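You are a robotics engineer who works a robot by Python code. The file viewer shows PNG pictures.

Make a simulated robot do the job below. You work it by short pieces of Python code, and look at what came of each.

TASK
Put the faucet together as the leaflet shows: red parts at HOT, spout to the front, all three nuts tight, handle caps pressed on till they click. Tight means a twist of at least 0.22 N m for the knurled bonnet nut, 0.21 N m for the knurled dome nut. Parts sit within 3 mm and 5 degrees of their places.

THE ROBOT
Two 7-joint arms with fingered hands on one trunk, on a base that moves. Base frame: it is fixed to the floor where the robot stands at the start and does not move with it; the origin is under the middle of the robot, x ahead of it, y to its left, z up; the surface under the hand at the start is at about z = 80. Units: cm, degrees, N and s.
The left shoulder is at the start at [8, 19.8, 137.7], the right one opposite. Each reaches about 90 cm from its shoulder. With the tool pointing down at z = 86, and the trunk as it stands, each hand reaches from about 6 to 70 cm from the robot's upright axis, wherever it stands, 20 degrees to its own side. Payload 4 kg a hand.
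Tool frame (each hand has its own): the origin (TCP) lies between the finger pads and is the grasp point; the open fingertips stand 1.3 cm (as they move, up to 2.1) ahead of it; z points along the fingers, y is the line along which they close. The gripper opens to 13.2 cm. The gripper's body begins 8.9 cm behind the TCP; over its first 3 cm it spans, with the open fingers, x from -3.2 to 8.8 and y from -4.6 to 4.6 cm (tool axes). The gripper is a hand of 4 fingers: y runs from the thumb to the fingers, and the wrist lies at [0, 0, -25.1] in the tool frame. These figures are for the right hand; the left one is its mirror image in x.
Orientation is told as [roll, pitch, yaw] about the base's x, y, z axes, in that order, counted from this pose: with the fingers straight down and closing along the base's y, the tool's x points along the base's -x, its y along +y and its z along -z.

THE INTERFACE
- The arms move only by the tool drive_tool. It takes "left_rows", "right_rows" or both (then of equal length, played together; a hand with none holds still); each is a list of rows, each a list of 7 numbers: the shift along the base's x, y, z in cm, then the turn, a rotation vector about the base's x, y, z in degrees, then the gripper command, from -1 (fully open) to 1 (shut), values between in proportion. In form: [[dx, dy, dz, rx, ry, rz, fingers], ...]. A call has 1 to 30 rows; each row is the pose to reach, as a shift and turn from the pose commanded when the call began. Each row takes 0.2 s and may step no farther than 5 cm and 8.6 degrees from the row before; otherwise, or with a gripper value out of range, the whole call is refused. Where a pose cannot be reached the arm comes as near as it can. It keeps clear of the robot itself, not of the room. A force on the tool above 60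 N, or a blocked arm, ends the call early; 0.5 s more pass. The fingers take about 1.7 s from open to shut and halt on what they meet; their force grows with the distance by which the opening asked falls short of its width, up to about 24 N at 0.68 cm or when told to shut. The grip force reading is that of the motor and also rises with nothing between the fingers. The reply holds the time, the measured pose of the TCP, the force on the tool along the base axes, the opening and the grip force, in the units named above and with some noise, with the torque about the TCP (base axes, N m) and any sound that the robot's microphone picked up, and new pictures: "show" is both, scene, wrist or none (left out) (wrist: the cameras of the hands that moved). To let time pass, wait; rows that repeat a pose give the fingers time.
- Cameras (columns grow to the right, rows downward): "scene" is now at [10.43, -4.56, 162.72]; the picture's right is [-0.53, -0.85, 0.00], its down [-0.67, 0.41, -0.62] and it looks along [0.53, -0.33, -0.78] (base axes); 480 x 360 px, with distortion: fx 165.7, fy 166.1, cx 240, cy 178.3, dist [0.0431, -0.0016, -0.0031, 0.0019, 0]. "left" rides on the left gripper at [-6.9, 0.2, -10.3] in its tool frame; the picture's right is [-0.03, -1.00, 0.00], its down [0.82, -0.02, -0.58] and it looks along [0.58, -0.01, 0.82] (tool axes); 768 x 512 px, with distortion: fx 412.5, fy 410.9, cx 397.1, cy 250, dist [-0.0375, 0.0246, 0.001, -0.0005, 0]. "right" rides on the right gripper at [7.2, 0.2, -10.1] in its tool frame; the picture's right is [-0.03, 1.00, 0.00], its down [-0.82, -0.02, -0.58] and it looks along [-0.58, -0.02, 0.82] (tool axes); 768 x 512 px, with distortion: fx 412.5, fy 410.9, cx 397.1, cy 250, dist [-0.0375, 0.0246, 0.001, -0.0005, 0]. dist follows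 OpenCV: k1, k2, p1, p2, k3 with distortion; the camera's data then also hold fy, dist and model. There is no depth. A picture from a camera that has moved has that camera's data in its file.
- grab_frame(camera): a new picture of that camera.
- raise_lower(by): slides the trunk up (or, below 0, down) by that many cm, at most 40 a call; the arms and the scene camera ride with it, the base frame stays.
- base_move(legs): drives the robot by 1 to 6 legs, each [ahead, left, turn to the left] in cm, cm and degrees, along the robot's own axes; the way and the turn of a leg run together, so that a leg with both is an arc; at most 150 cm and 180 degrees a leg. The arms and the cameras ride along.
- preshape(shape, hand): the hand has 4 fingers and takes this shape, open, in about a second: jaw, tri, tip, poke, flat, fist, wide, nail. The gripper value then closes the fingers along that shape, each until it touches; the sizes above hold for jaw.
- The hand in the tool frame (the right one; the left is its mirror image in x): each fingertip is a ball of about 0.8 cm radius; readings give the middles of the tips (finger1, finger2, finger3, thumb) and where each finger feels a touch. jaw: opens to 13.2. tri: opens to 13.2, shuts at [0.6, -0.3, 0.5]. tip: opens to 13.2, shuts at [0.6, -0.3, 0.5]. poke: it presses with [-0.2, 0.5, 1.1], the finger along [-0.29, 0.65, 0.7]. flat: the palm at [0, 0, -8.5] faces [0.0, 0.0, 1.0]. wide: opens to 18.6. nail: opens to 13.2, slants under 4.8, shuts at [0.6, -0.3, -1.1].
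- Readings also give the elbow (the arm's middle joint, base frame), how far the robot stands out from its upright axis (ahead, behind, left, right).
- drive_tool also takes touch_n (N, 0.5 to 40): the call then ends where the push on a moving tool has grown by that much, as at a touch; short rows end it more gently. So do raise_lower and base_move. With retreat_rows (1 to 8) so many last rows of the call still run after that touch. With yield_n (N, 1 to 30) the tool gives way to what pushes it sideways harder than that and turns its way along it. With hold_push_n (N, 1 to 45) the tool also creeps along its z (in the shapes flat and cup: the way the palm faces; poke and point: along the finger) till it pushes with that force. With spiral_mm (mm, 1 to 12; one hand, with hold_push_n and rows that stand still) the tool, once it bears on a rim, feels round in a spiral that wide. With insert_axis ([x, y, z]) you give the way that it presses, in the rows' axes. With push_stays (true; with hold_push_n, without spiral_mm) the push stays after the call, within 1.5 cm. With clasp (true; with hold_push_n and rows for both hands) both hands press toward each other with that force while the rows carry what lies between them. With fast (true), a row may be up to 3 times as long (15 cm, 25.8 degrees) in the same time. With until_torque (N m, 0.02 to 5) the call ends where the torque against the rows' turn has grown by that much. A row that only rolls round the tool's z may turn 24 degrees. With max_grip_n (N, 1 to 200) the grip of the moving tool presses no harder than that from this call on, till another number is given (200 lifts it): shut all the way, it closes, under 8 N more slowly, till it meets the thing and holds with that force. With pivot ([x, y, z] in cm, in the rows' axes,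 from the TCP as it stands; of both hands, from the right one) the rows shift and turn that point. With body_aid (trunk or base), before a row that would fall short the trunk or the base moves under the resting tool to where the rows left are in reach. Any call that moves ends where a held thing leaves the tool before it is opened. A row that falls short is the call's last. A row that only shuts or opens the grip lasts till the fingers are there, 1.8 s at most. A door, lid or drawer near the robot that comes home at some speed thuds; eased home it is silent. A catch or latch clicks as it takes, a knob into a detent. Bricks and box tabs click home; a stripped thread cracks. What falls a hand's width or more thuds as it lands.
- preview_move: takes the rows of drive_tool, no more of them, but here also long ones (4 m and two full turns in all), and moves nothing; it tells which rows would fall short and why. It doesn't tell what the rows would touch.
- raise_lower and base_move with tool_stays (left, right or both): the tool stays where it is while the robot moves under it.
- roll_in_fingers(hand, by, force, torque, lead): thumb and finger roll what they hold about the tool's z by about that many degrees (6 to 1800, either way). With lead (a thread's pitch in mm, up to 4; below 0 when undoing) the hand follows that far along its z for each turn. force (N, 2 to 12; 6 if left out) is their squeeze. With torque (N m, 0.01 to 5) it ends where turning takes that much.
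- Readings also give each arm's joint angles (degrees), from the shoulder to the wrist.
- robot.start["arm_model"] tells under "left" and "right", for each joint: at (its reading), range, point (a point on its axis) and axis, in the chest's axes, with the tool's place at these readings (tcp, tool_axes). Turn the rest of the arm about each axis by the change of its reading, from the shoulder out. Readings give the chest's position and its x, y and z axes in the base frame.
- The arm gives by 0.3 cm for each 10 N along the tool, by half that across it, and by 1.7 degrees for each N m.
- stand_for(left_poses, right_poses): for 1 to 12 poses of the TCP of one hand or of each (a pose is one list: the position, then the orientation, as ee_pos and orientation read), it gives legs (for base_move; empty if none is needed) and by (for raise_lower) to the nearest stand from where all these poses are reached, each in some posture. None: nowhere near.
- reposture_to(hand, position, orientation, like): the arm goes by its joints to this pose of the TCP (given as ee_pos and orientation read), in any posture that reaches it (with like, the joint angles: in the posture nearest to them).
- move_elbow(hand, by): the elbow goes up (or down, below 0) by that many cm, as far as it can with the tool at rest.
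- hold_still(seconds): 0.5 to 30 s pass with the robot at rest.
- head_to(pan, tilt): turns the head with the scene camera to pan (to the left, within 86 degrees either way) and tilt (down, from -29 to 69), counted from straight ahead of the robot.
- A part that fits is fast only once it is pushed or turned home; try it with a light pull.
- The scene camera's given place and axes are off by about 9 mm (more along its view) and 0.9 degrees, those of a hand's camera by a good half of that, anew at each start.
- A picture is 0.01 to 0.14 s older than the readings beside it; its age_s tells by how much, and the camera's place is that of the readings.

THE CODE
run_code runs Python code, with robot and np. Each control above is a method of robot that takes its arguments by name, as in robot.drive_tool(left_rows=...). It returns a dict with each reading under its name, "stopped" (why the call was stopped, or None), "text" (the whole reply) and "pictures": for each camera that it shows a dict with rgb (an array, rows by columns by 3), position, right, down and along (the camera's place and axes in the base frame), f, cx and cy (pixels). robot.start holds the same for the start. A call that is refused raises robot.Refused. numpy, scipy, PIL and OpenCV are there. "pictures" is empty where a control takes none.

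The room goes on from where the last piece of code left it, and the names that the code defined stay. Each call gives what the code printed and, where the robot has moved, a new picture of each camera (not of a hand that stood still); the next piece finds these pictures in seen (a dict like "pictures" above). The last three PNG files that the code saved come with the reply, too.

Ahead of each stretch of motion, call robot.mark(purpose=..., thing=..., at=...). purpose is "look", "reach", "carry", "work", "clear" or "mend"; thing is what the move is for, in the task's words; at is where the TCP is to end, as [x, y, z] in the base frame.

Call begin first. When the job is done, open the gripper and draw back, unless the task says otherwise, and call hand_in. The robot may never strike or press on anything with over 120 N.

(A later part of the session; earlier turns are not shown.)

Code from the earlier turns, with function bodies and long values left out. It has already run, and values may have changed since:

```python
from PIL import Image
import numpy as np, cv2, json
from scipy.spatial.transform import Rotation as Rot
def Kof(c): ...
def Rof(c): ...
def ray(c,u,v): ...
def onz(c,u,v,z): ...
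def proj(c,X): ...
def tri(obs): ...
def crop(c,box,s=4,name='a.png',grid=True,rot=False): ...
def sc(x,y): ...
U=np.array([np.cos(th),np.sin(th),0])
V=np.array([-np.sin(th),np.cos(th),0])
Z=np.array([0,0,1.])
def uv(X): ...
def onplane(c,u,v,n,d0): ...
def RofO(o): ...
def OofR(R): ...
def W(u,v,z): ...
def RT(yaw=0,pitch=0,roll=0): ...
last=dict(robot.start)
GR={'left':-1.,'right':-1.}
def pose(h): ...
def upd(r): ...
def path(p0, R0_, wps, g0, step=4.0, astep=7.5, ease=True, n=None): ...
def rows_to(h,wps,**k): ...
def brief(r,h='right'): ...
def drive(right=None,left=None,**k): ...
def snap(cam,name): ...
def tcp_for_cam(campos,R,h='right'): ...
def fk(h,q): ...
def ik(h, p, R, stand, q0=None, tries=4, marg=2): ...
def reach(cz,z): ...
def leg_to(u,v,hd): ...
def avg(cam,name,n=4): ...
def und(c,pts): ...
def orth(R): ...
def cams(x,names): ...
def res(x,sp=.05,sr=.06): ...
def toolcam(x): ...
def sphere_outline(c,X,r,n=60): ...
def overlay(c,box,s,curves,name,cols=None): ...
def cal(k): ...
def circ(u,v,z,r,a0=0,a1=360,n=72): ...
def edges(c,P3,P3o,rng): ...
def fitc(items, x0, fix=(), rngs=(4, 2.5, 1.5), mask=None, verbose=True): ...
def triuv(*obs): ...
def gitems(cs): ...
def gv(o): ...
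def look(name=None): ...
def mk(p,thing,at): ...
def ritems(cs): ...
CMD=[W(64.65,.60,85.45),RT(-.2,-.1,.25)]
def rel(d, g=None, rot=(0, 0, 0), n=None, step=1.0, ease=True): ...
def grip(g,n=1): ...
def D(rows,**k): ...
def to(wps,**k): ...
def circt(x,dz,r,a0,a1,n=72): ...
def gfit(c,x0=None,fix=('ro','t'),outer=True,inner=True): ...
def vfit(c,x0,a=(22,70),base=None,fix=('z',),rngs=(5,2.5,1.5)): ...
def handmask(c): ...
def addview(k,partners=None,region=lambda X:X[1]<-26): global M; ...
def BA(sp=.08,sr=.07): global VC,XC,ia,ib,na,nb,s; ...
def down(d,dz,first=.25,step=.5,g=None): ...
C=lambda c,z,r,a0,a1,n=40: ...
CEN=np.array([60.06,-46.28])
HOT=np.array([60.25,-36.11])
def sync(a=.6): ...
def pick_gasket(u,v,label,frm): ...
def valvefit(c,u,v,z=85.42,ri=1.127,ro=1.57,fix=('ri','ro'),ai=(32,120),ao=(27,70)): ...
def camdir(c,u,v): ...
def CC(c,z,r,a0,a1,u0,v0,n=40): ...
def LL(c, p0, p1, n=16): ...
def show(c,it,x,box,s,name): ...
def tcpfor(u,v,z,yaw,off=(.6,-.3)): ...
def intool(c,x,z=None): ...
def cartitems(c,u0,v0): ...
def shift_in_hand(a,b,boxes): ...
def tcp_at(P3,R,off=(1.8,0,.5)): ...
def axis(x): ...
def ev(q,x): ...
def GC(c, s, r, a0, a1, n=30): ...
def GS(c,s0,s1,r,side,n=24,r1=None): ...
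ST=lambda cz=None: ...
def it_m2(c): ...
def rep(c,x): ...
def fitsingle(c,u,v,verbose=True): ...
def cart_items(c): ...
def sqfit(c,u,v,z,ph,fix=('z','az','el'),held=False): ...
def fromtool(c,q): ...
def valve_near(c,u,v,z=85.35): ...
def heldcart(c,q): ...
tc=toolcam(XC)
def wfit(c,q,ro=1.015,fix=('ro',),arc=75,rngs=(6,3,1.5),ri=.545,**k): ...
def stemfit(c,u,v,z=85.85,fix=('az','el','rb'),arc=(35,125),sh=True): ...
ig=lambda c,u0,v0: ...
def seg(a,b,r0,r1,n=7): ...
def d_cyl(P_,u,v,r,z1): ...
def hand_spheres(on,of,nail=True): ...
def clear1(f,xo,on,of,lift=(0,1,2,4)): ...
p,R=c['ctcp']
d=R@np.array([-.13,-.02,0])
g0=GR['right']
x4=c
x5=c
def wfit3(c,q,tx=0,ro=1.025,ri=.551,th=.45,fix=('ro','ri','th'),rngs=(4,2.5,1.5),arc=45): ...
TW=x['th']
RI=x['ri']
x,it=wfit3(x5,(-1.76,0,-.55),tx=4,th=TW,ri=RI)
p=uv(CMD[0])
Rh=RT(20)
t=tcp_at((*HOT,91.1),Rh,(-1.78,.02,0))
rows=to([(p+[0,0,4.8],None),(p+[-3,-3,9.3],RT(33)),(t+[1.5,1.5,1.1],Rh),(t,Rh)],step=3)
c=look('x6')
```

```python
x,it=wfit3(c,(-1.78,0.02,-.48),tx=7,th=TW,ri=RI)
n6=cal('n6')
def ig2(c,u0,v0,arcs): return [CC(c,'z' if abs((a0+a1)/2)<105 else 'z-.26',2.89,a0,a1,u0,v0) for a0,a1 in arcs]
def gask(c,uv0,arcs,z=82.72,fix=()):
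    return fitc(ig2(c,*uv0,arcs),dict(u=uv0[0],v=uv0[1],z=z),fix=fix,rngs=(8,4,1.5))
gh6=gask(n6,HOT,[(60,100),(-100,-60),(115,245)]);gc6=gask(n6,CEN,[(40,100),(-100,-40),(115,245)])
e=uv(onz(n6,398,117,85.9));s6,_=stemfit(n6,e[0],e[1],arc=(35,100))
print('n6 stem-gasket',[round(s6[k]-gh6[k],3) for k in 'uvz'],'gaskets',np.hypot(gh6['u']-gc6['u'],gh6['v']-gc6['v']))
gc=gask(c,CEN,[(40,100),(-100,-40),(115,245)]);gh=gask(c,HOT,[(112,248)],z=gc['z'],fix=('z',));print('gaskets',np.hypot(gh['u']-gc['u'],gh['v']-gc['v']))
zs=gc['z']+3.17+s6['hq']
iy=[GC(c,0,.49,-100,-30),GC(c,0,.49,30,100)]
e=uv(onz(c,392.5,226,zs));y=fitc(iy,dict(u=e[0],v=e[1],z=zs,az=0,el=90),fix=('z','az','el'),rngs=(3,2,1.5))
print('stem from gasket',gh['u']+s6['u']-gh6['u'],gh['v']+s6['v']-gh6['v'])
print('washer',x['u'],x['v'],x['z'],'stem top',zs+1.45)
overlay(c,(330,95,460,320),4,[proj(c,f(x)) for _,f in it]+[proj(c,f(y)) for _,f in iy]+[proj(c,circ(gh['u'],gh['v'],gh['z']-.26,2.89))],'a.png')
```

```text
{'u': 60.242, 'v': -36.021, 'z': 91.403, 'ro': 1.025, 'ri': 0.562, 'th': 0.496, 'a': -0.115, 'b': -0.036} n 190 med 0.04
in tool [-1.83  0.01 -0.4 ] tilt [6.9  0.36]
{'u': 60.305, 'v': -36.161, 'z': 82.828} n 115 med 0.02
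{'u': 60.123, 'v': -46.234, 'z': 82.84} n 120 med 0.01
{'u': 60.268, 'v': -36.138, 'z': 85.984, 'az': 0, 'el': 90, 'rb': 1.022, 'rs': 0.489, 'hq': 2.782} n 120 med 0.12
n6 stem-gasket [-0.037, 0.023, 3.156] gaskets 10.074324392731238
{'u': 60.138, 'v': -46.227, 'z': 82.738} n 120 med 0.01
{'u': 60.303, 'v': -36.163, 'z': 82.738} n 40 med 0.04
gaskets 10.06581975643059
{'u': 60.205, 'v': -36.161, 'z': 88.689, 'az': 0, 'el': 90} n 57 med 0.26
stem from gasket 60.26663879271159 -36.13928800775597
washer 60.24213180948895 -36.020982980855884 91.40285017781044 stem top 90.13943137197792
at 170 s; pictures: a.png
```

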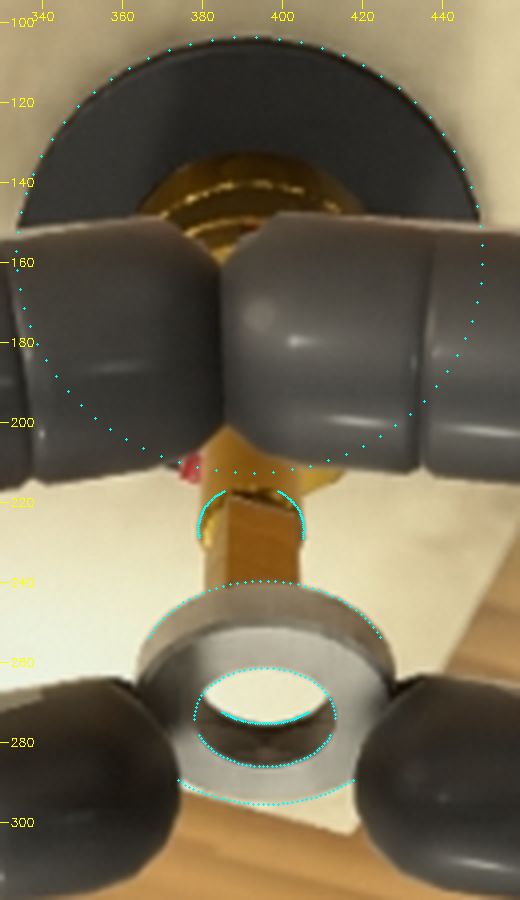

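```python
def level_rows(c,x,d,dz_mid=-.25,n=3,yaw=0):
    nrm=W(-x['a'],-x['b'],1);nrm/=np.linalg.norm(nrm);ax=np.cross(nrm,Z);rv=ax/np.linalg.norm(ax)*np.arcsin(np.linalg.norm(ax))
    Rr=Rot.from_rotvec(np.radians(yaw)*Z).as_matrix()@Rot.from_rotvec(rv).as_matrix()
    piv=W(x['u'],x['v'],x['z'])+nrm*dz_mid-c['ctcp'][0]
    return path(np.zeros(3),np.eye(3),[(W(*d)+piv-Rr@piv,Rr,GR['right'])],GR['right'],n=n)
D(level_rows(c,x,(.02,-.12,-.35)))
c=look('x7');x7=c
x,it=wfit3(c,(-1.83,0.01,-.4),tx=7,th=TW,ri=RI)
gc=gask(c,CEN,[(40,100),(-100,-40),(115,245)]);gh=gask(c,HOT,[(125,235)],z=gc['z'],fix=('z',))
zs=gc['z']+3.16+2.78
su,sv=gh['u']-.037,gh['v']+.023
iy=[GC(c,0,.49,-100,-30),GC(c,0,.49,30,100)]
y=fitc(iy,dict(u=su,v=sv,z=zs,az=0,el=90),fix=('z','az','el'),rngs=(3,2,1.5))
print('offset',su-x['u'],sv-x['v'],'|',y['u']-x['u'],y['v']-x['v'],'gap',x['z']-.5-(zs+1.45))
overlay(c,(330,95,460,320),4,[proj(c,f(x)) for _,f in it]+[proj(c,f(y)) for _,f in iy]+[proj(c,circ(gh['u'],gh['v'],gh['z']-.26,2.89))],'a.png')
```

```text
t=171.3 right uvz=[ 58.51 -36.78  90.39] o=[-0.3 -6.3 20.5] F=[-0.57  0.11 -0.1 ] T=[-0.01, -0.05, 0.02] open=0.5 gf=5.0 stop=None
   read-cmd [-0.13  0.07 -0.15] [0.02 0.55 0.48] J [80.1, -16.0, 31.9, 94.7, 134.2, 136.7, -22.2]
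    right_touch: [-, [-1.66, 1.03, -0.44], [-1.69, -0.96, -0.46], -]
{'u': 60.187, 'v': -36.236, 'z': 91.032, 'ro': 1.025, 'ri': 0.562, 'th': 0.496, 'a': -0.015, 'b': 0.004} n 198 med 0.22
in tool [-1.86  0.01 -0.36] tilt [7.01 0.96]
{'u': 60.04, 'v': -46.26, 'z': 82.826} n 111 med 0.01
{'u': 60.218, 'v': -36.199, 'z': 82.826} n 40 med 0.01
{'u': 60.11, 'v': -36.207, 'z': 88.766, 'az': 0, 'el': 90} n 54 med 0.24
offset -0.006072450555905107 0.06013009379270784 | -0.07736289468503088 0.029002591693952695 gap 0.316181422449489
at 171 s; pictures: scene, right, a.png
```

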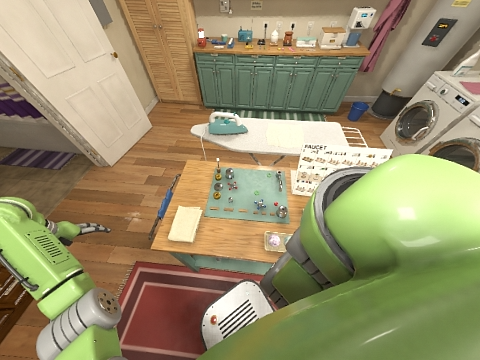

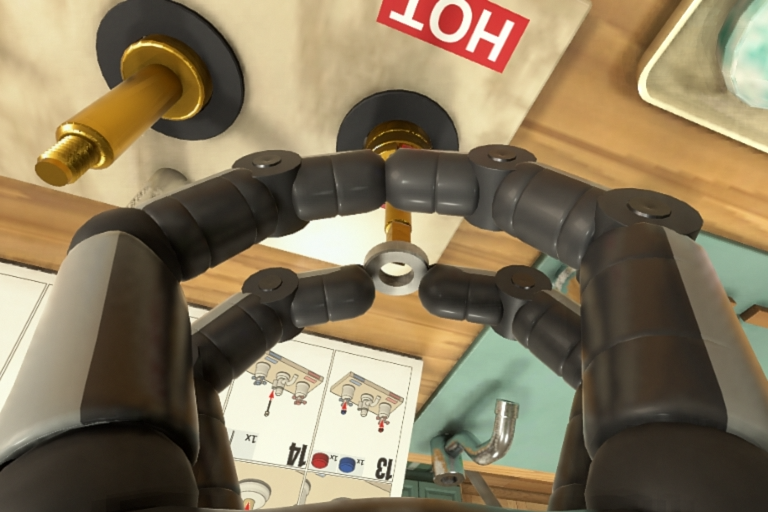

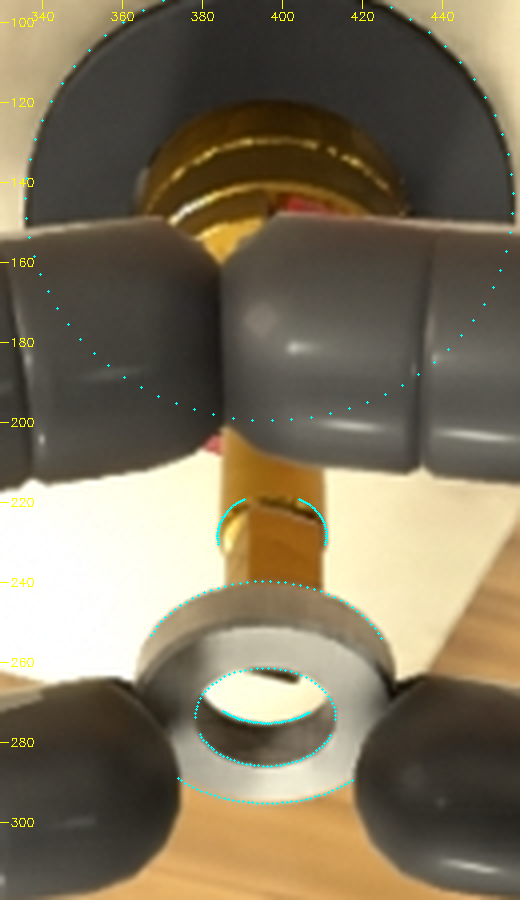

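```python
z0=uv(pose('right')[0])[2]
D(down((-.02,.05),4.6,first=.15,step=.45),touch_n=2)
sank=z0-uv(pose('right')[0])[2];print('sank',sank,last['right_fingertips'])
c=look('x8');crop(c,(320,190,470,400),5,'a.png')
if sank>4.1:
    mk('clear','white washer at HOT',pose('right')[0]+6.5*Z)
    D(grip(gv(2.9)))
    sync(.5);p=uv(CMD[0])
    D(to([(p+[0,0,5],None),(p+[1.5,.5,7.5],RT(14))],step=2.5))
    c=look('x9');crop(c,(320,60,470,240),6,'b.png')
```

```text
t=173.2 right uvz=[ 58.59 -36.7   88.46] o=[-0.7 -6.6 20.3] F=[ 0.42 -0.27  1.3 ] T=[0.0, 0.0, -0.02] open=0.51 gf=5.5 stop=stopped in row 7 (right hand): the force on the tool changed by as much as was asked; the commanded pose now lies on the row's line, as far along as the tool got
   read-cmd [0. 0. 0.] [0. 0. 0.] J [80.2, -15.2, 28.2, 94.4, 138.6, 130.6, -18.4]
    right_touch: [-, [-1.87, 1.08, -0.55], [-1.83, -0.9, -0.42], -]
    stopped in row 7 (right hand): the force on the tool changed by as much as was asked; the commanded pose now lies on the row's line, as far along as the tool got
sank 1.9300000000000068 [[1.81, 0.36, -1.04], [-1.77, 1.45, -1.21], [-1.78, -1.38, -1.2], [1.77, -0.8, -1.06]]
at 173 s; pictures: scene, right, a.png
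```

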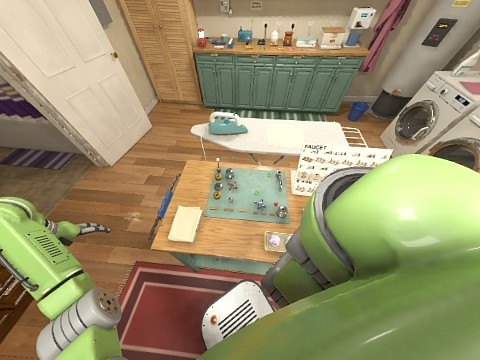

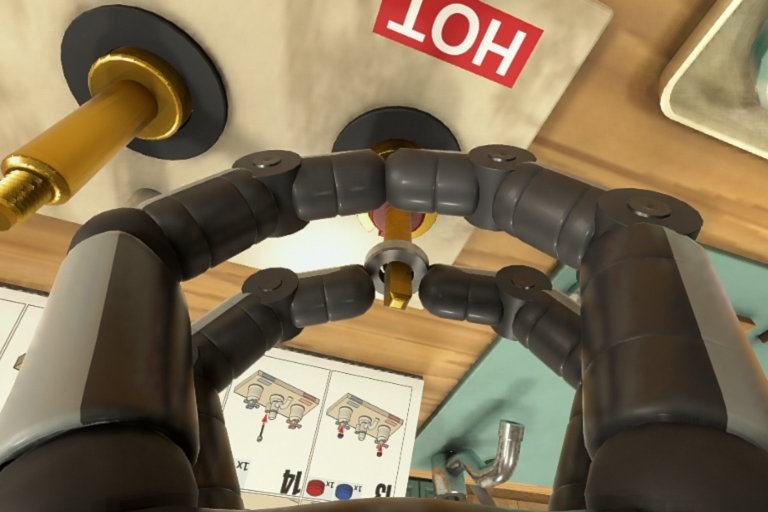

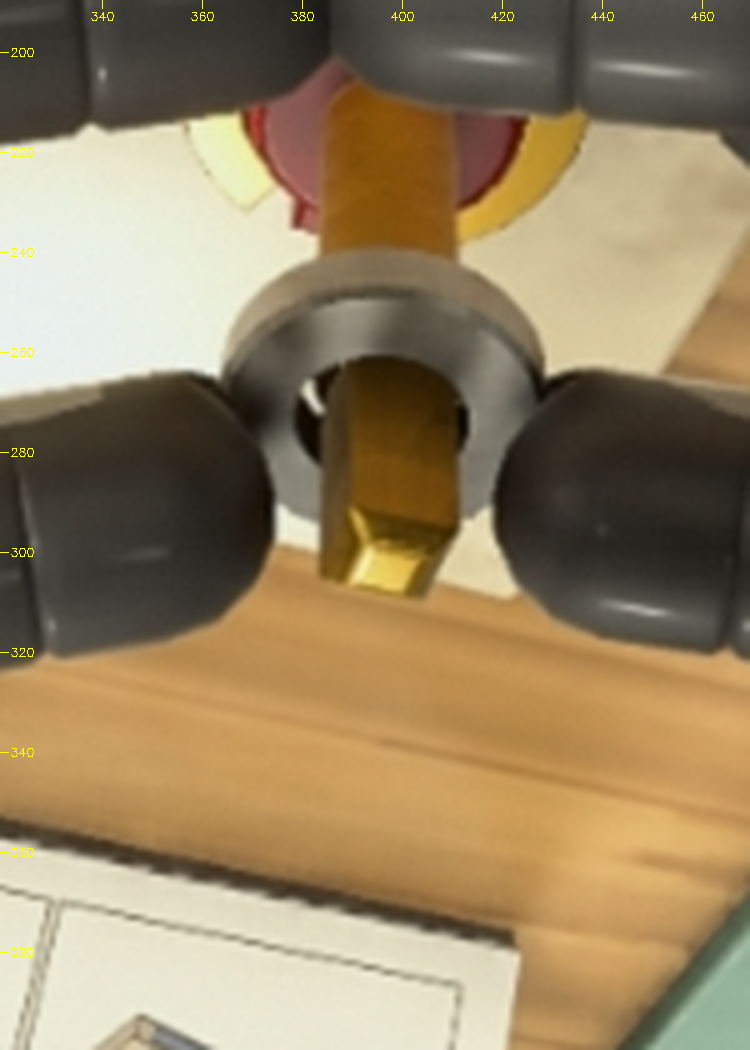

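```python
x8=c
ccx=lambda c,z,r,a0,a1:CC(c,z,r,a0,a1,60.2,-36.15)
it=[ccx(c,'z','ri',60,130),ccx(c,'z','ri',-130,-60),ccx(c,'z','ri',140,220),ccx(c,'z-th','ro',115,245)]
e=fromtool(c,(-1.83,.02,-.42));xx=fitc(it,dict(u=e[0],v=e[1],z=e[2],ro=1.025,ri=RI,th=TW,a=0,b=0),fix=('ro','ri','th','a','b','z'),rngs=(3,2,1.5));print(intool(c,xx))
gc=gask(c,CEN,[(40,100),(-100,-40),(115,245)]);gh=gask(c,HOT,[(125,235)],z=gc['z'],fix=('z',))
for dz in (0,.1,-.1):
    top=uv(onz(c,396.6,302.8,gc['z']+3.16+4.25+dz));print('stem top - washer',top-[xx['u'],xx['v'],xx['z']])
print('from gasket',gh['u']-.037-xx['u'],gh['v']+.023-xx['v'],'shoulder-washer bottom',gc['z']+5.94-(xx['z']-.5))
```

```text
{'u': 60.247, 'v': -36.123, 'z': np.float64(88.862), 'ro': 1.025, 'ri': 0.562, 'th': 0.496, 'a': 0, 'b': 0} n 155 med 0.04
[-1.78  0.01 -0.43]
{'u': 60.15, 'v': -46.21, 'z': 82.665} n 120 med 0.02
{'u': 60.312, 'v': -36.149, 'z': 82.665} n 40 med 0.02
stem top - washer [-0.    0.03  1.21]
stem top - washer [-0.11 -0.01  1.31]
stem top - washer [0.11 0.07 1.11]
from gasket 0.027859396008786064 -0.0027970856828147816 shoulder-washer bottom 0.24342234811653896
at 173 s; pictures: none, as the robot has not moved
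```

```python
p,R=c['ctcp'];d=uv(R@np.array([0,.075,0]))
z0=uv(pose('right')[0])[2]
D(down((d[0],d[1]),2.65,first=0,step=.35),touch_n=2)
sank=z0-uv(pose('right')[0])[2];print('sank',sank,last['right_fingertips'])
c=look('x8b');crop(c,(320,190,470,400),5,'a.png')
```

```text
t=175.5 right uvz=[ 58.54 -36.68  85.63] o=[-0.6 -6.6 20.3] F=[ 1.22 -0.73 -0.2 ] T=[0.02, 0.01, -0.03] open=0.51 gf=5.2 stop=None
   read-cmd [-0.02 -0.04 -0.18] [0.1 0.  0. ] J [80.2, -14.0, 24.3, 92.9, 142.8, 123.7, -14.5]
    right_touch: [-, [-1.69, 1.01, -0.57], [-1.79, -0.89, -0.36], -]
sank 2.8299999999999983 [[1.81, 0.36, -1.04], [-1.77, 1.45, -1.21], [-1.78, -1.38, -1.2], [1.77, -0.8, -1.06]]
at 176 s; pictures: scene, right, a.png
```

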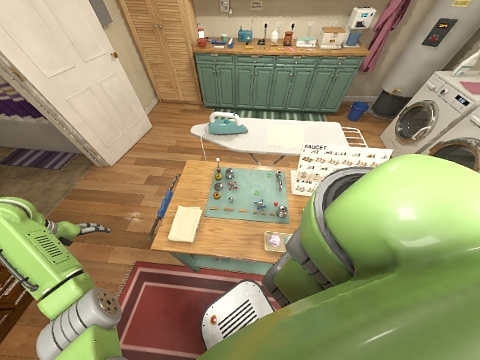

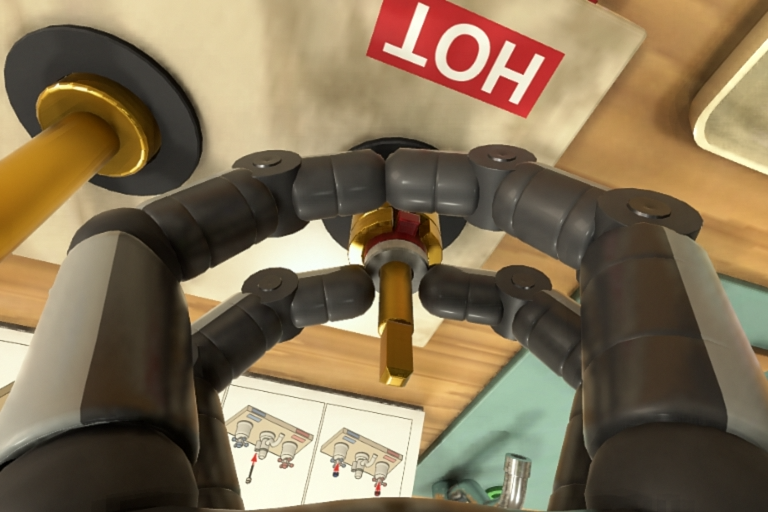

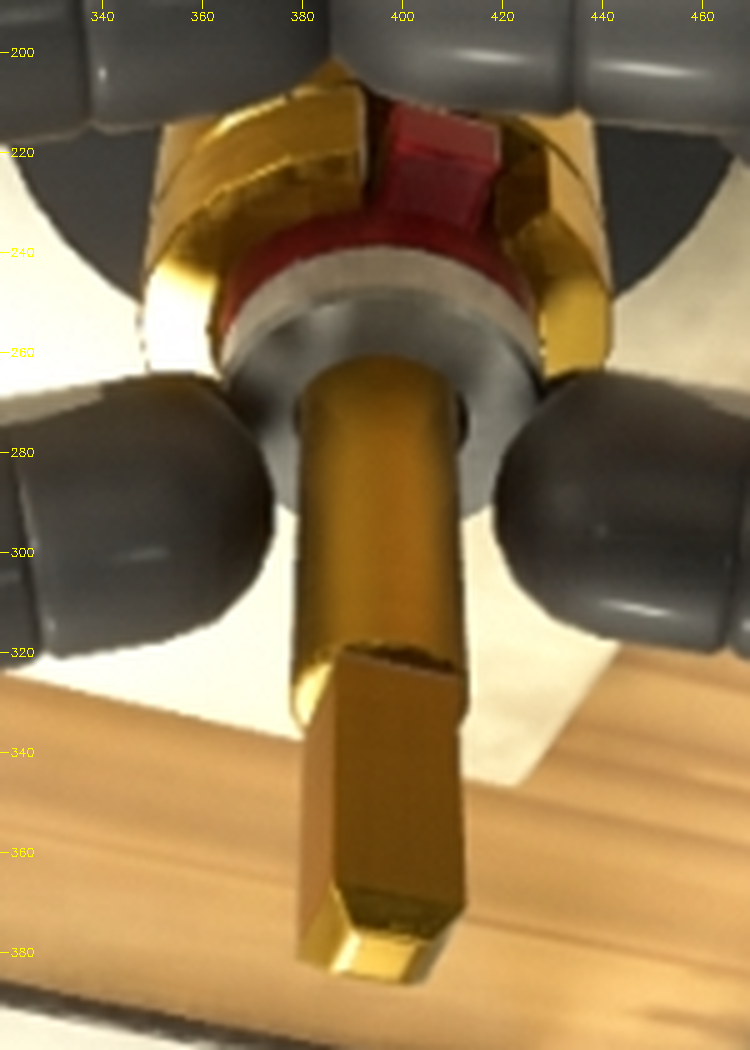

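```python
mk('clear','white washer at HOT',pose('right')[0]+6.5*Z)
D(grip(gv(2.9)))
sync(.5);p=uv(CMD[0])
D(to([(p+[0,0,4.8],None),(p+[2,1,7],RT(14))],step=2.5))
c=look('x9');crop(c,(320,60,470,240),6,'b.png')
print('nut A');NA=triuv(('g4',392.7,345.5),('r1',580.5,377),('rc1',551.5,433),('b1',416,331.5),('n1',388,461))
print('nut B');NB=triuv(('g4',421,487.5),('r1',496.5,441),('rc1',449.5,491.5))
print('flange');FL=triuv(('g4',401,415.5),('r1',532,403),('rc1',492,457),('b1',311,342))
print('bell2');triuv(('r1',441,455),('g1',529,470))
print('dome');DM=triuv(('b1',425,197),('g3',387,350),('r1',539,329),('rc1',507,381))
print('red handle');triuv(('r1',468,382),('g1',498.5,373.5),('w1',602,189))
print('blue cap');triuv(('r1',409.5,438),('rc1',348,483),('b1',48,300))
crop(cal('b1'),(370,270,465,365),8,'a.png')
```

```text
t=176.7 right uvz=[ 58.51 -36.67  85.63] o=[-0.6 -6.6 20.3] F=[ 0.18 -1.1   0.  ] T=[0.0, -0.02, -0.01] open=2.81 gf=0.0 stop=None
   read-cmd [-0.05 -0.03 -0.18] [0.1 0.  0. ] J [80.2, -14.0, 24.3, 92.9, 142.8, 123.7, -14.5]
t=178.1 right uvz=[ 60.63 -35.76  92.73] o=[ 0.1  0.  13.9] F=[0.24 0.51 0.4 ] T=[0.02, -0.01, -0.01] open=2.82 gf=0.0 stop=None
   read-cmd [ 0.09 -0.11  0.01] [ 0.1  0.  -0.1] J [72.8, -13.9, 38.5, 88.5, 119.1, 149.0, -19.6]
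nut A
[72.57 16.71 83.14] [array([0.6, 1.5]), array([-0.5, -0.1]), array([-0.6,  1.6]), array([ 1.2, -2.1]), array([ 1.5, -0.7])]
nut B
[85.92 18.34 83.07] [array([-0.2, -2. ]), array([ 0.5, -1. ]), array([-0.9,  2.5])]
flange
[79.17 17.11 82.39] [array([0.7, 0.5]), array([-0.3,  0.4]), array([-0.1,  0.4]), array([ 1.4, -1.6])]
bell2
[88.36 11.38 86.01] [array([-0. , -0.1]), array([0.1, 0.2])]
dome
[70.78  8.14 83.55] [array([-1. ,  1.7]), array([ -9., -23.]), array([-0.8,  6. ]), array([-0. ,  5.7])]
red handle
[80.25  8.41 82.73] [array([-0.2, -0.4]), array([-0.4,  0.2]), array([1.7, 0.1])]
blue cap
[93.41 11.13 81.83] [array([-0.4,  0.5]), array([-0.7,  0.9]), array([ 3.9, -1. ])]
at 178 s; pictures: scene, right, b.png, a.png
```

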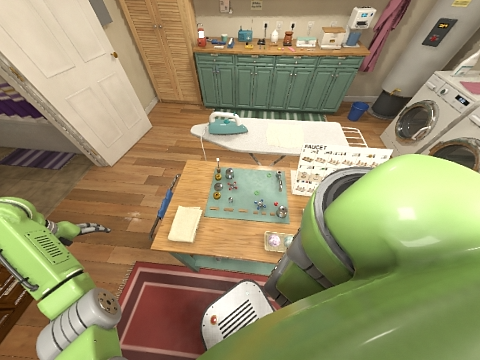

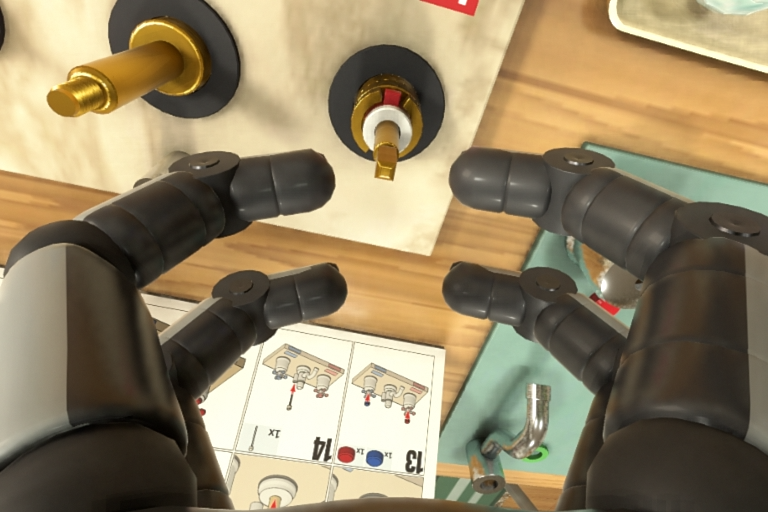

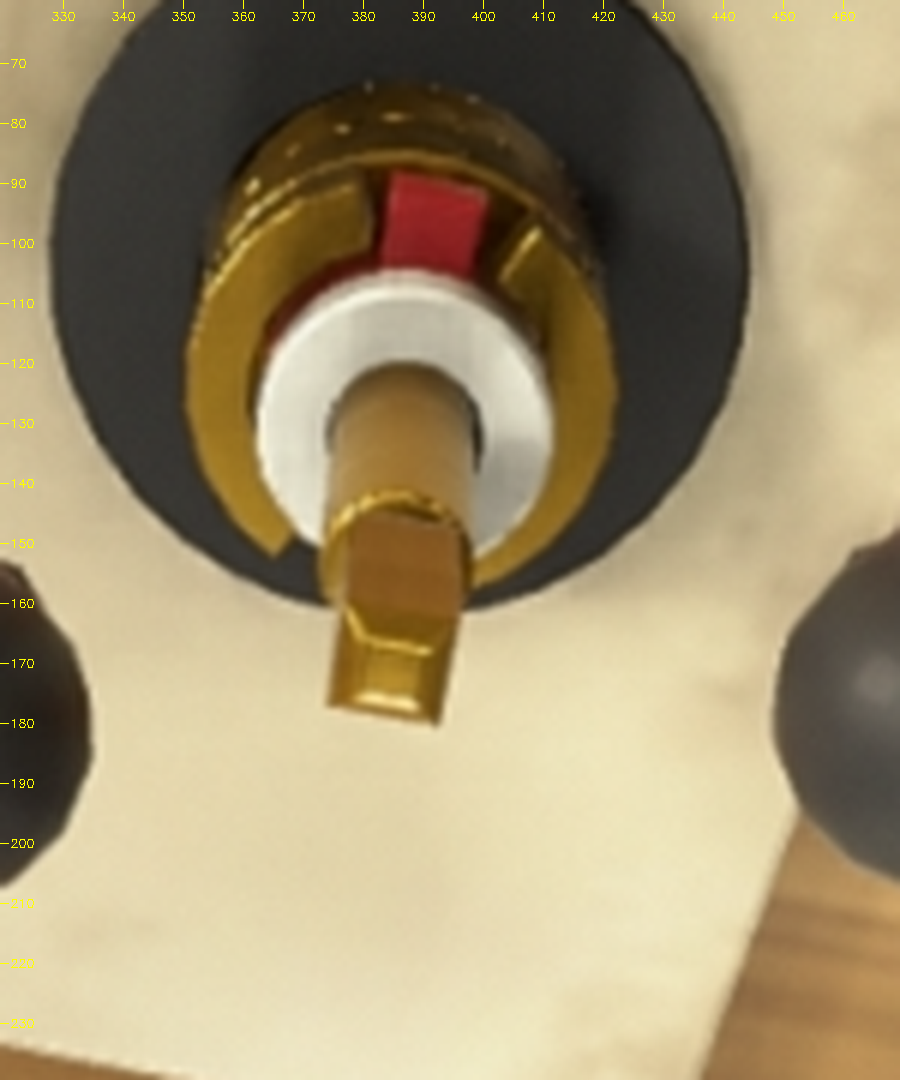

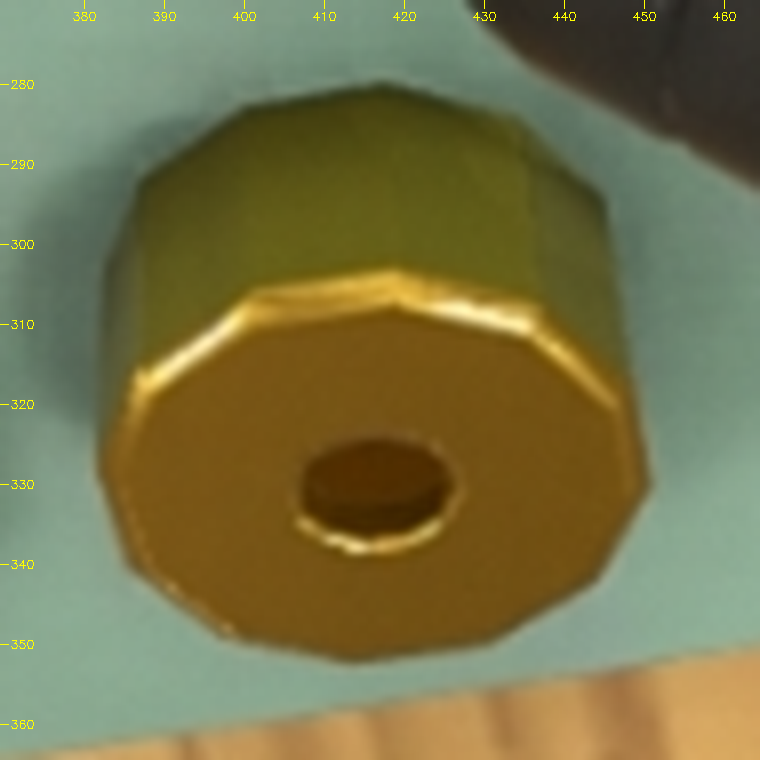

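```python
def PG(c,z,r,ks,N=12,n=8,trim=.18):
    # edges ks of an N-gon (corner 0 at x['ph'])
    out=[]
    for k in ks:
        def fn(x,k=k):
            a=np.radians(x['ph']+360/N*np.array([k,k+1.]));t=np.linspace(trim,1-trim,n)[:,None];rr=ev(r,x)
            P_=rr*((1-t)*[np.cos(a[0]),np.sin(a[0])]+t*[np.cos(a[1]),np.sin(a[1])]);dz=ev(z,x)-x['z'];A_,B_=x.get('a',0),x.get('b',0)
            return np.outer(x['u']+P_[:,0]-A_*dz,U)+np.outer(x['v']+P_[:,1]-B_*dz,V)+np.outer(x['z']+dz+A_*P_[:,0]+B_*P_[:,1],Z)
        out.append((c,fn))
    return out
def facing(c,u,v,ph,lo,hi,N=12):
    b=camdir(c,u,v);return [k for k in range(N) if lo<=abs((ph+360/N*(k+.5)-b+180)%360-180)<=hi]
def nutitems(c,u,v,ph,far=75,near=125): return PG(c,'z-.1','r',facing(c,u,v,ph,0,far))+PG(c,'z-h','r',facing(c,u,v,ph,near,180))
b1,g4,n1=[cal(k) for k in ('b1','g4','n1')]
a_,b_=uv(onz(b1,451,330.3,83.05)),uv(onz(b1,381.7,327,83.05));ph0=np.degrees(np.arctan2(*(a_-b_)[1::-1]))%30;print(ph0,np.linalg.norm(a_-b_)/2)
for c_ in (b1,g4,n1):
    it=nutitems(c_,*NA[:2],ph0);xn=fitc(it,dict(u=NA[0],v=NA[1],z=83.14,h=2.26,r=2.0,ph=ph0),fix=('z',),rngs=(6,3,1.5))
    if c_ is g4: show(g4,it,xn,(340,270,450,385),7,'a.png');XNA=xn
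sl=snap('left','l2');crop(sl,(330,130,560,400),4,'b.png')
```

```text
14.11526266319018 2.021278161502849
{'u': 72.648, 'v': 16.806, 'z': 83.14, 'h': 2.188, 'r': 2.025, 'ph': 15.107} n 72 med 0.01
{'u': 72.645, 'v': 16.679, 'z': 83.14, 'h': 2.588, 'r': 1.86, 'ph': 15.525} n 64 med 0.04
{'u': 72.81, 'v': 16.806, 'z': 83.14, 'h': 2.334, 'r': 1.979, 'ph': 14.642} n 72 med 0.01
at 178 s; pictures: a.png, b.png
```

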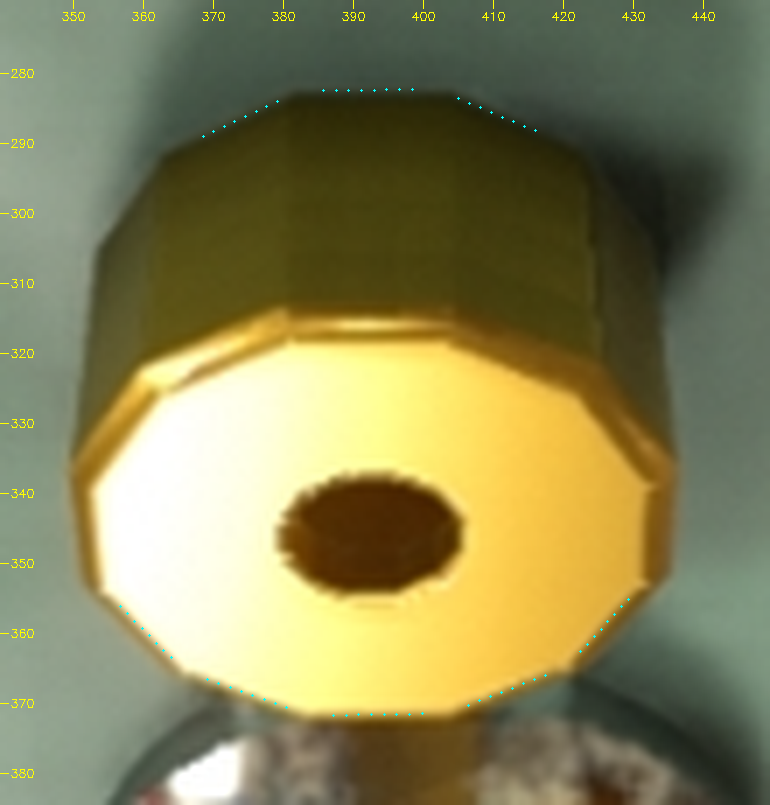

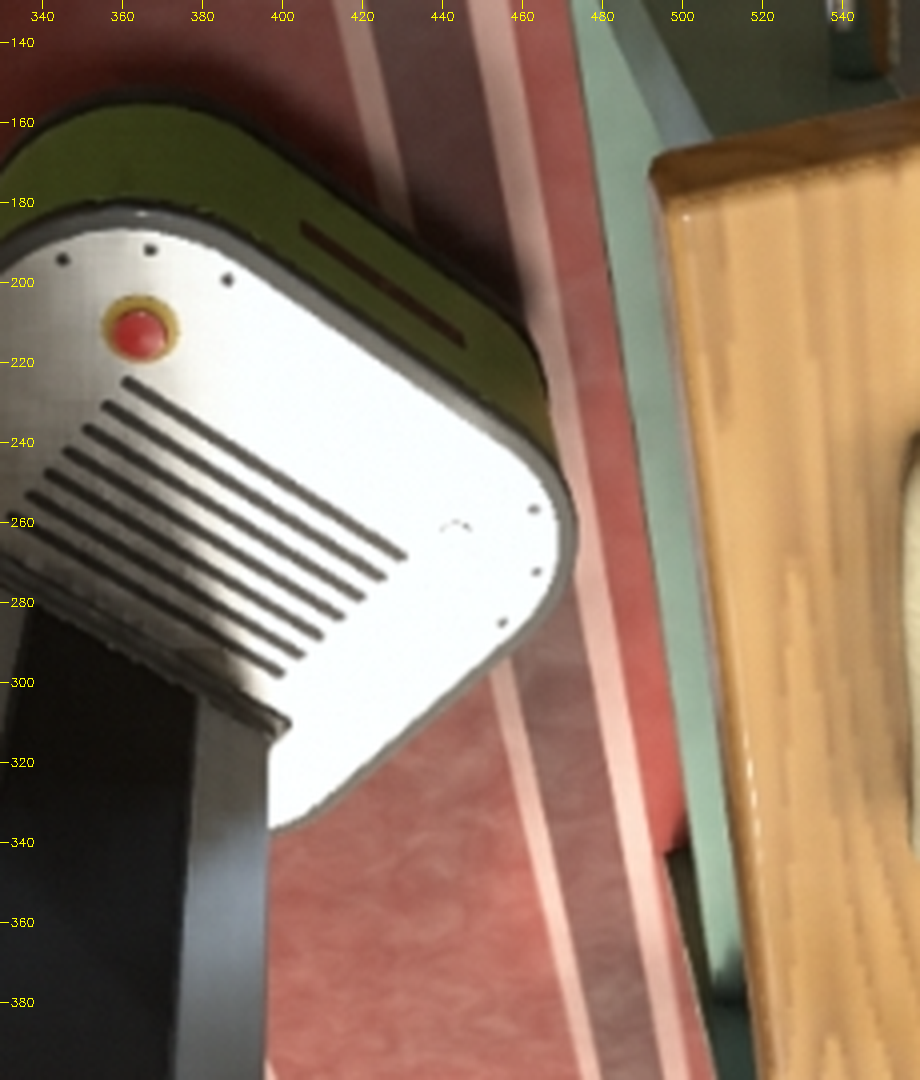

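```python
NA=np.array([72.68,16.77,83.14])
mk('reach','first bonnet nut',W(NA[0],NA[1],82.7))
rows=to([((66,-10,93),RT(90),gv(6)),((NA[0]-.5,NA[1]-2,90),RT(158),-1),((NA[0],NA[1],88.3),RT(165),-1)],step=4,astep=8.4)
pv=robot.preview_move(right_rows=rows)['text'];print(len(rows),pv)
if 'short' not in pv:
    D(rows)
    r=upd(robot.preshape(shape='jaw',hand='right'));GR['right']=-1
    c=look('na1');it=nutitems(c,*NA[:2],15)
    xn=fitc(it,dict(u=NA[0],v=NA[1],z=83.14,h=2.24,r=2.02,ph=15),fix=('z',),rngs=(8,4,1.5));print(intool(c,xn))
    show(c,it,xn,(325,95,465,235),6,'a.png')
```

```text
20 every row is in reach
right fingertips at the last pose, as now bent (base frame): [[74.3, -11.7, 89.3], [71.3, -9.7, 89.4], [73.9, -6.0, 89.4], [76.9, -8.1, 89.4]]
t=182.6 right uvz=[72.55 16.89 88.16] o=[  0.1  -0.2 164.6] F=[-0.24  0.66 -0.2 ] T=[0.02, -0.02, 0.01] open=13.16 gf=0.1 stop=None
   read-cmd [-0.13  0.12 -0.14] [ 0.1 -0.2 -0.4] J [0.1, 24.3, 22.6, 46.7, 142.0, 114.7, -74.8]
{'u': 72.671, 'v': 16.897, 'z': 83.14, 'h': 1.953, 'r': 1.987, 'ph': 15.176} n 66 med 0.19
[0.01 0.04 5.09]
at 184 s; pictures: scene, right, a.png
```

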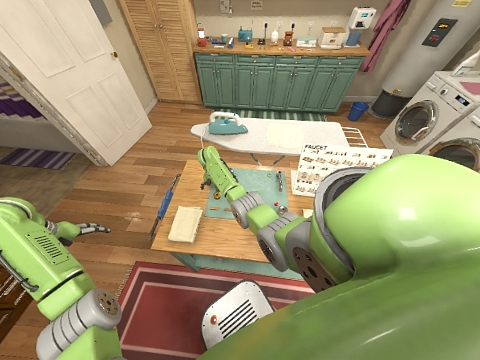

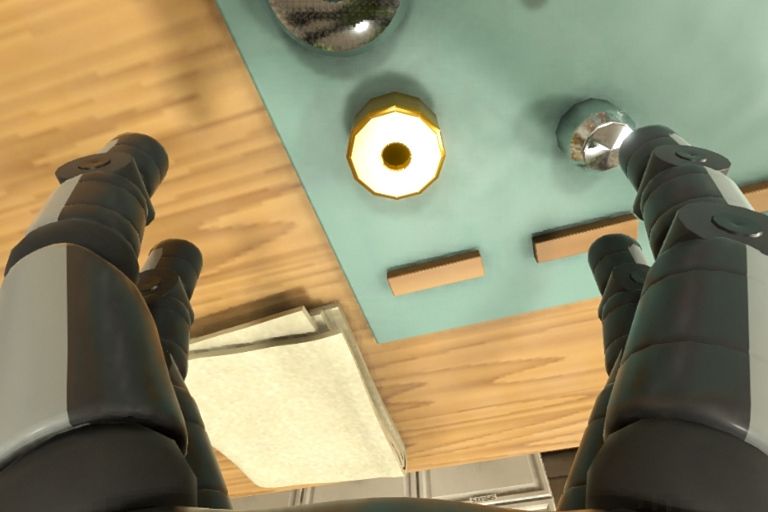

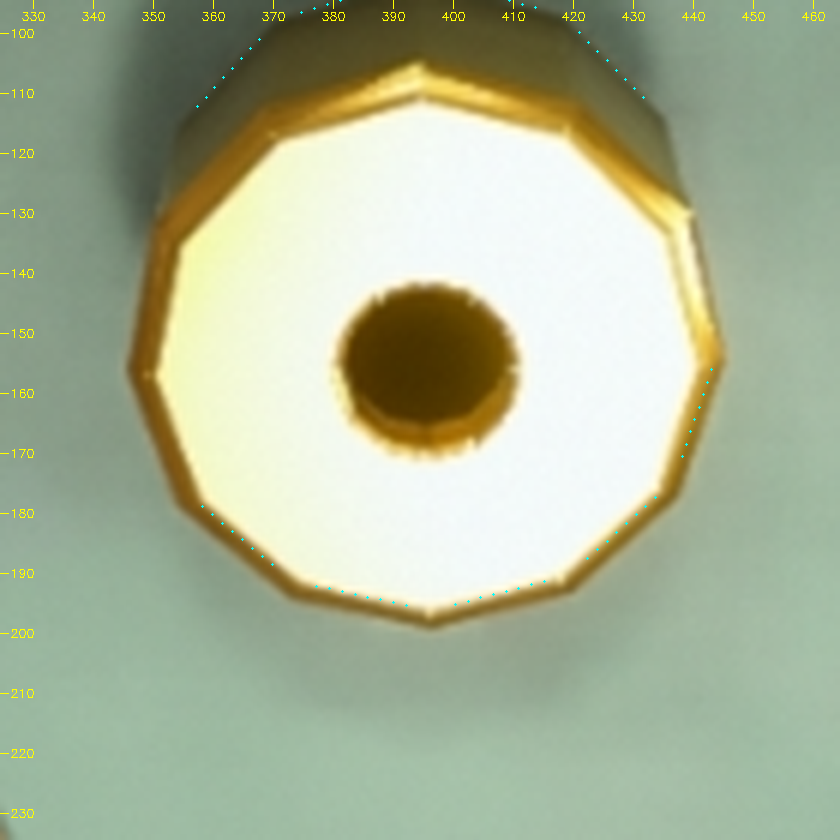

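```python
import inspect, time
c=look('na2')
Image.fromarray(c['rgb']).save('a.png')
s=robot.grab_frame(camera='scene')
sc=s['pictures']['scene'] if 'pictures' in s else s
Image.fromarray(sc['rgb']).resize((1440,1080),Image.LANCZOS).save('b.png')
crop(c,(300,60,500,260),5,'c.png')
import os; print(sorted(os.listdir('.')))
```

```text
['.link', '.mark', '.new', '.shown', 'a.png', 'b.png', 'c.png', 'now.json', 'pics', 'printed.txt']
at 184 s; pictures: a.png, b.png, c.png
```

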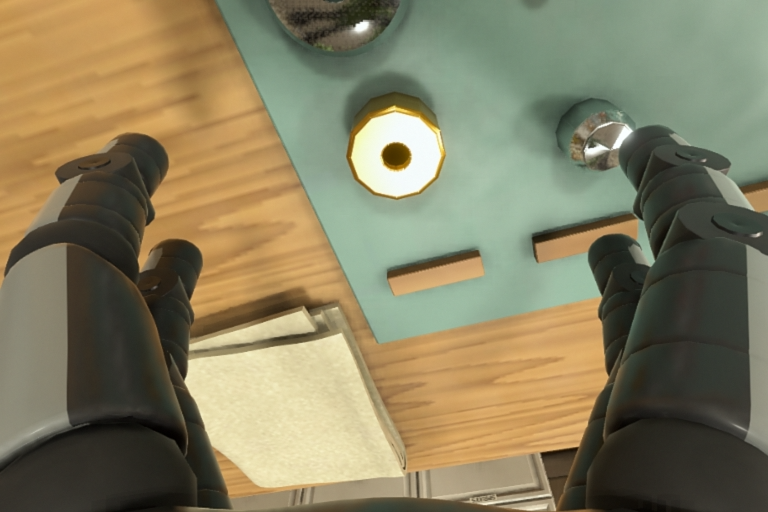

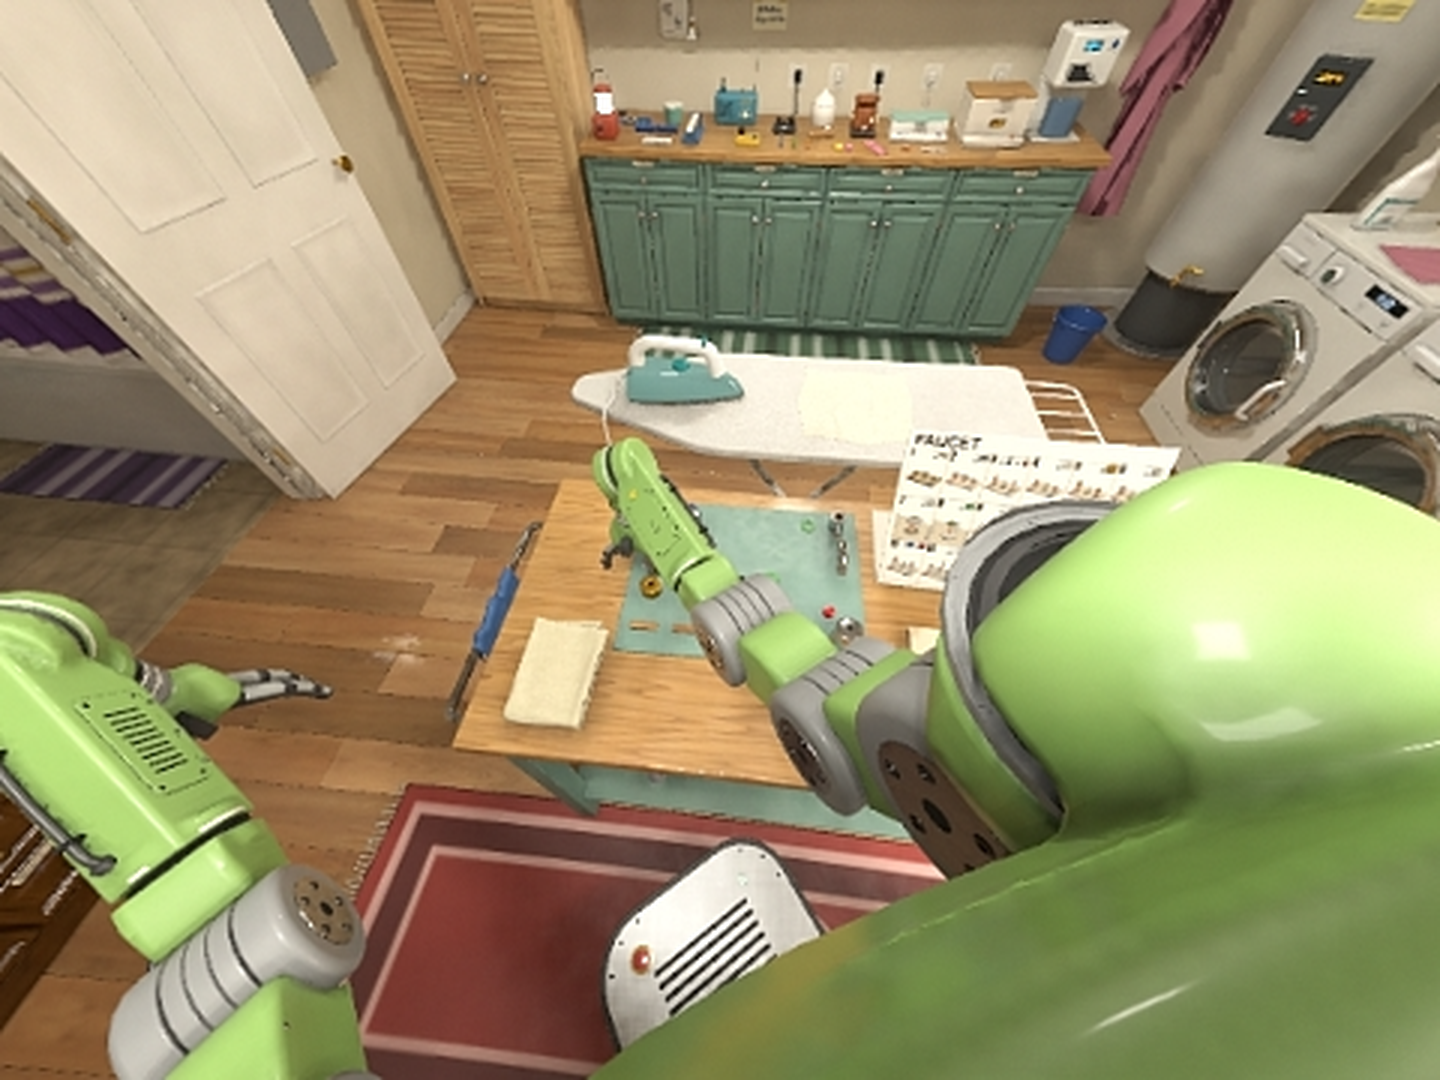

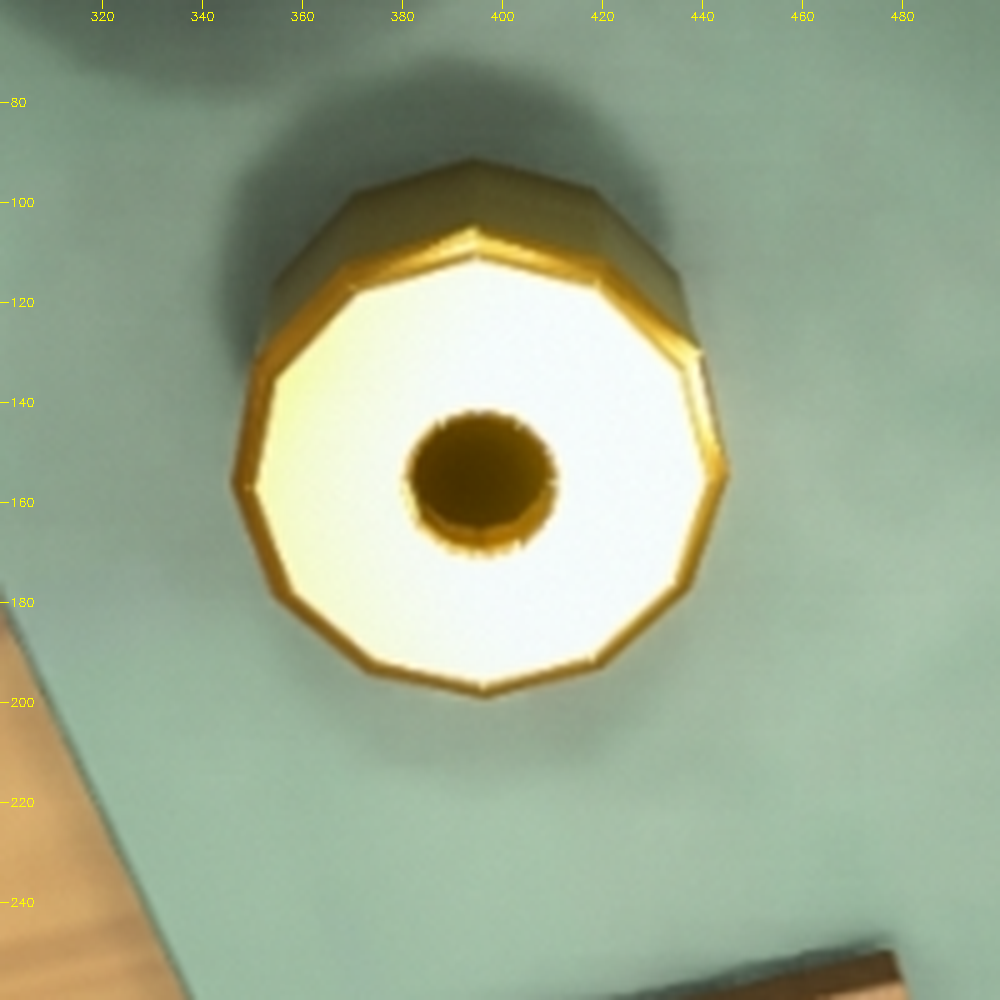

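```python
print(uv(CMD[0]),OofR(CMD[1]))
g=gv(3.8)
zs=np.array([.3,.9,1.7,2.6,3.5,4.3,5.0,5.4,5.5]);gs=np.r_[np.linspace(-1,g,7)[1:],g,g,g]
rows=[[*map(float,W(0,0,-z)),0,0,0,float(gg)] for z,gg in zip(zs,gs)]
r=D(rows,max_grip_n=10)
r=D(grip(1,1),max_grip_n=10)
c=look('na3');Image.fromarray(c['rgb']).save('a.png')
print(r['right_fingertips'])
```

```text
[72.68 16.77 88.3 ] [  0.    0.  145.2]
t=186.5 right uvz=[72.59 16.79 82.62] o=[  0.3  -0.1 164.9] F=[-0.47 -0.17 -0.6 ] T=[-0.02, -0.03, 0.01] open=3.77 gf=0.0 stop=None
   read-cmd [-0.09  0.02 -0.18] [ 0.3 -0.1 -0.1] J [0.3, 30.1, 13.0, 40.6, 148.7, 101.0, -68.4]
t=187.8 right uvz=[72.63 16.74 82.74] o=[  0.4  -0.1 165. ] F=[0.37 0.45 0.  ] T=[0.02, 0.03, -0.01] open=2.02 gf=8.8 stop=None
   read-cmd [-0.05 -0.03 -0.06] [ 0.4 -0.1  0. ] J [0.3, 29.9, 13.2, 40.8, 148.5, 101.2, -68.5]
    right_touch: [[1.44, 1.19, 0.48], [-1.46, 1.68, 0.46], [-1.39, -1.48, 0.49], [1.43, -1.04, 0.51]]
[[1.79, 1.75, 0.49], [-1.82, 2.08, 0.52], [-1.78, -1.97, 0.51], [1.87, -1.55, 0.54]]
at 188 s; pictures: scene, right, a.png
```

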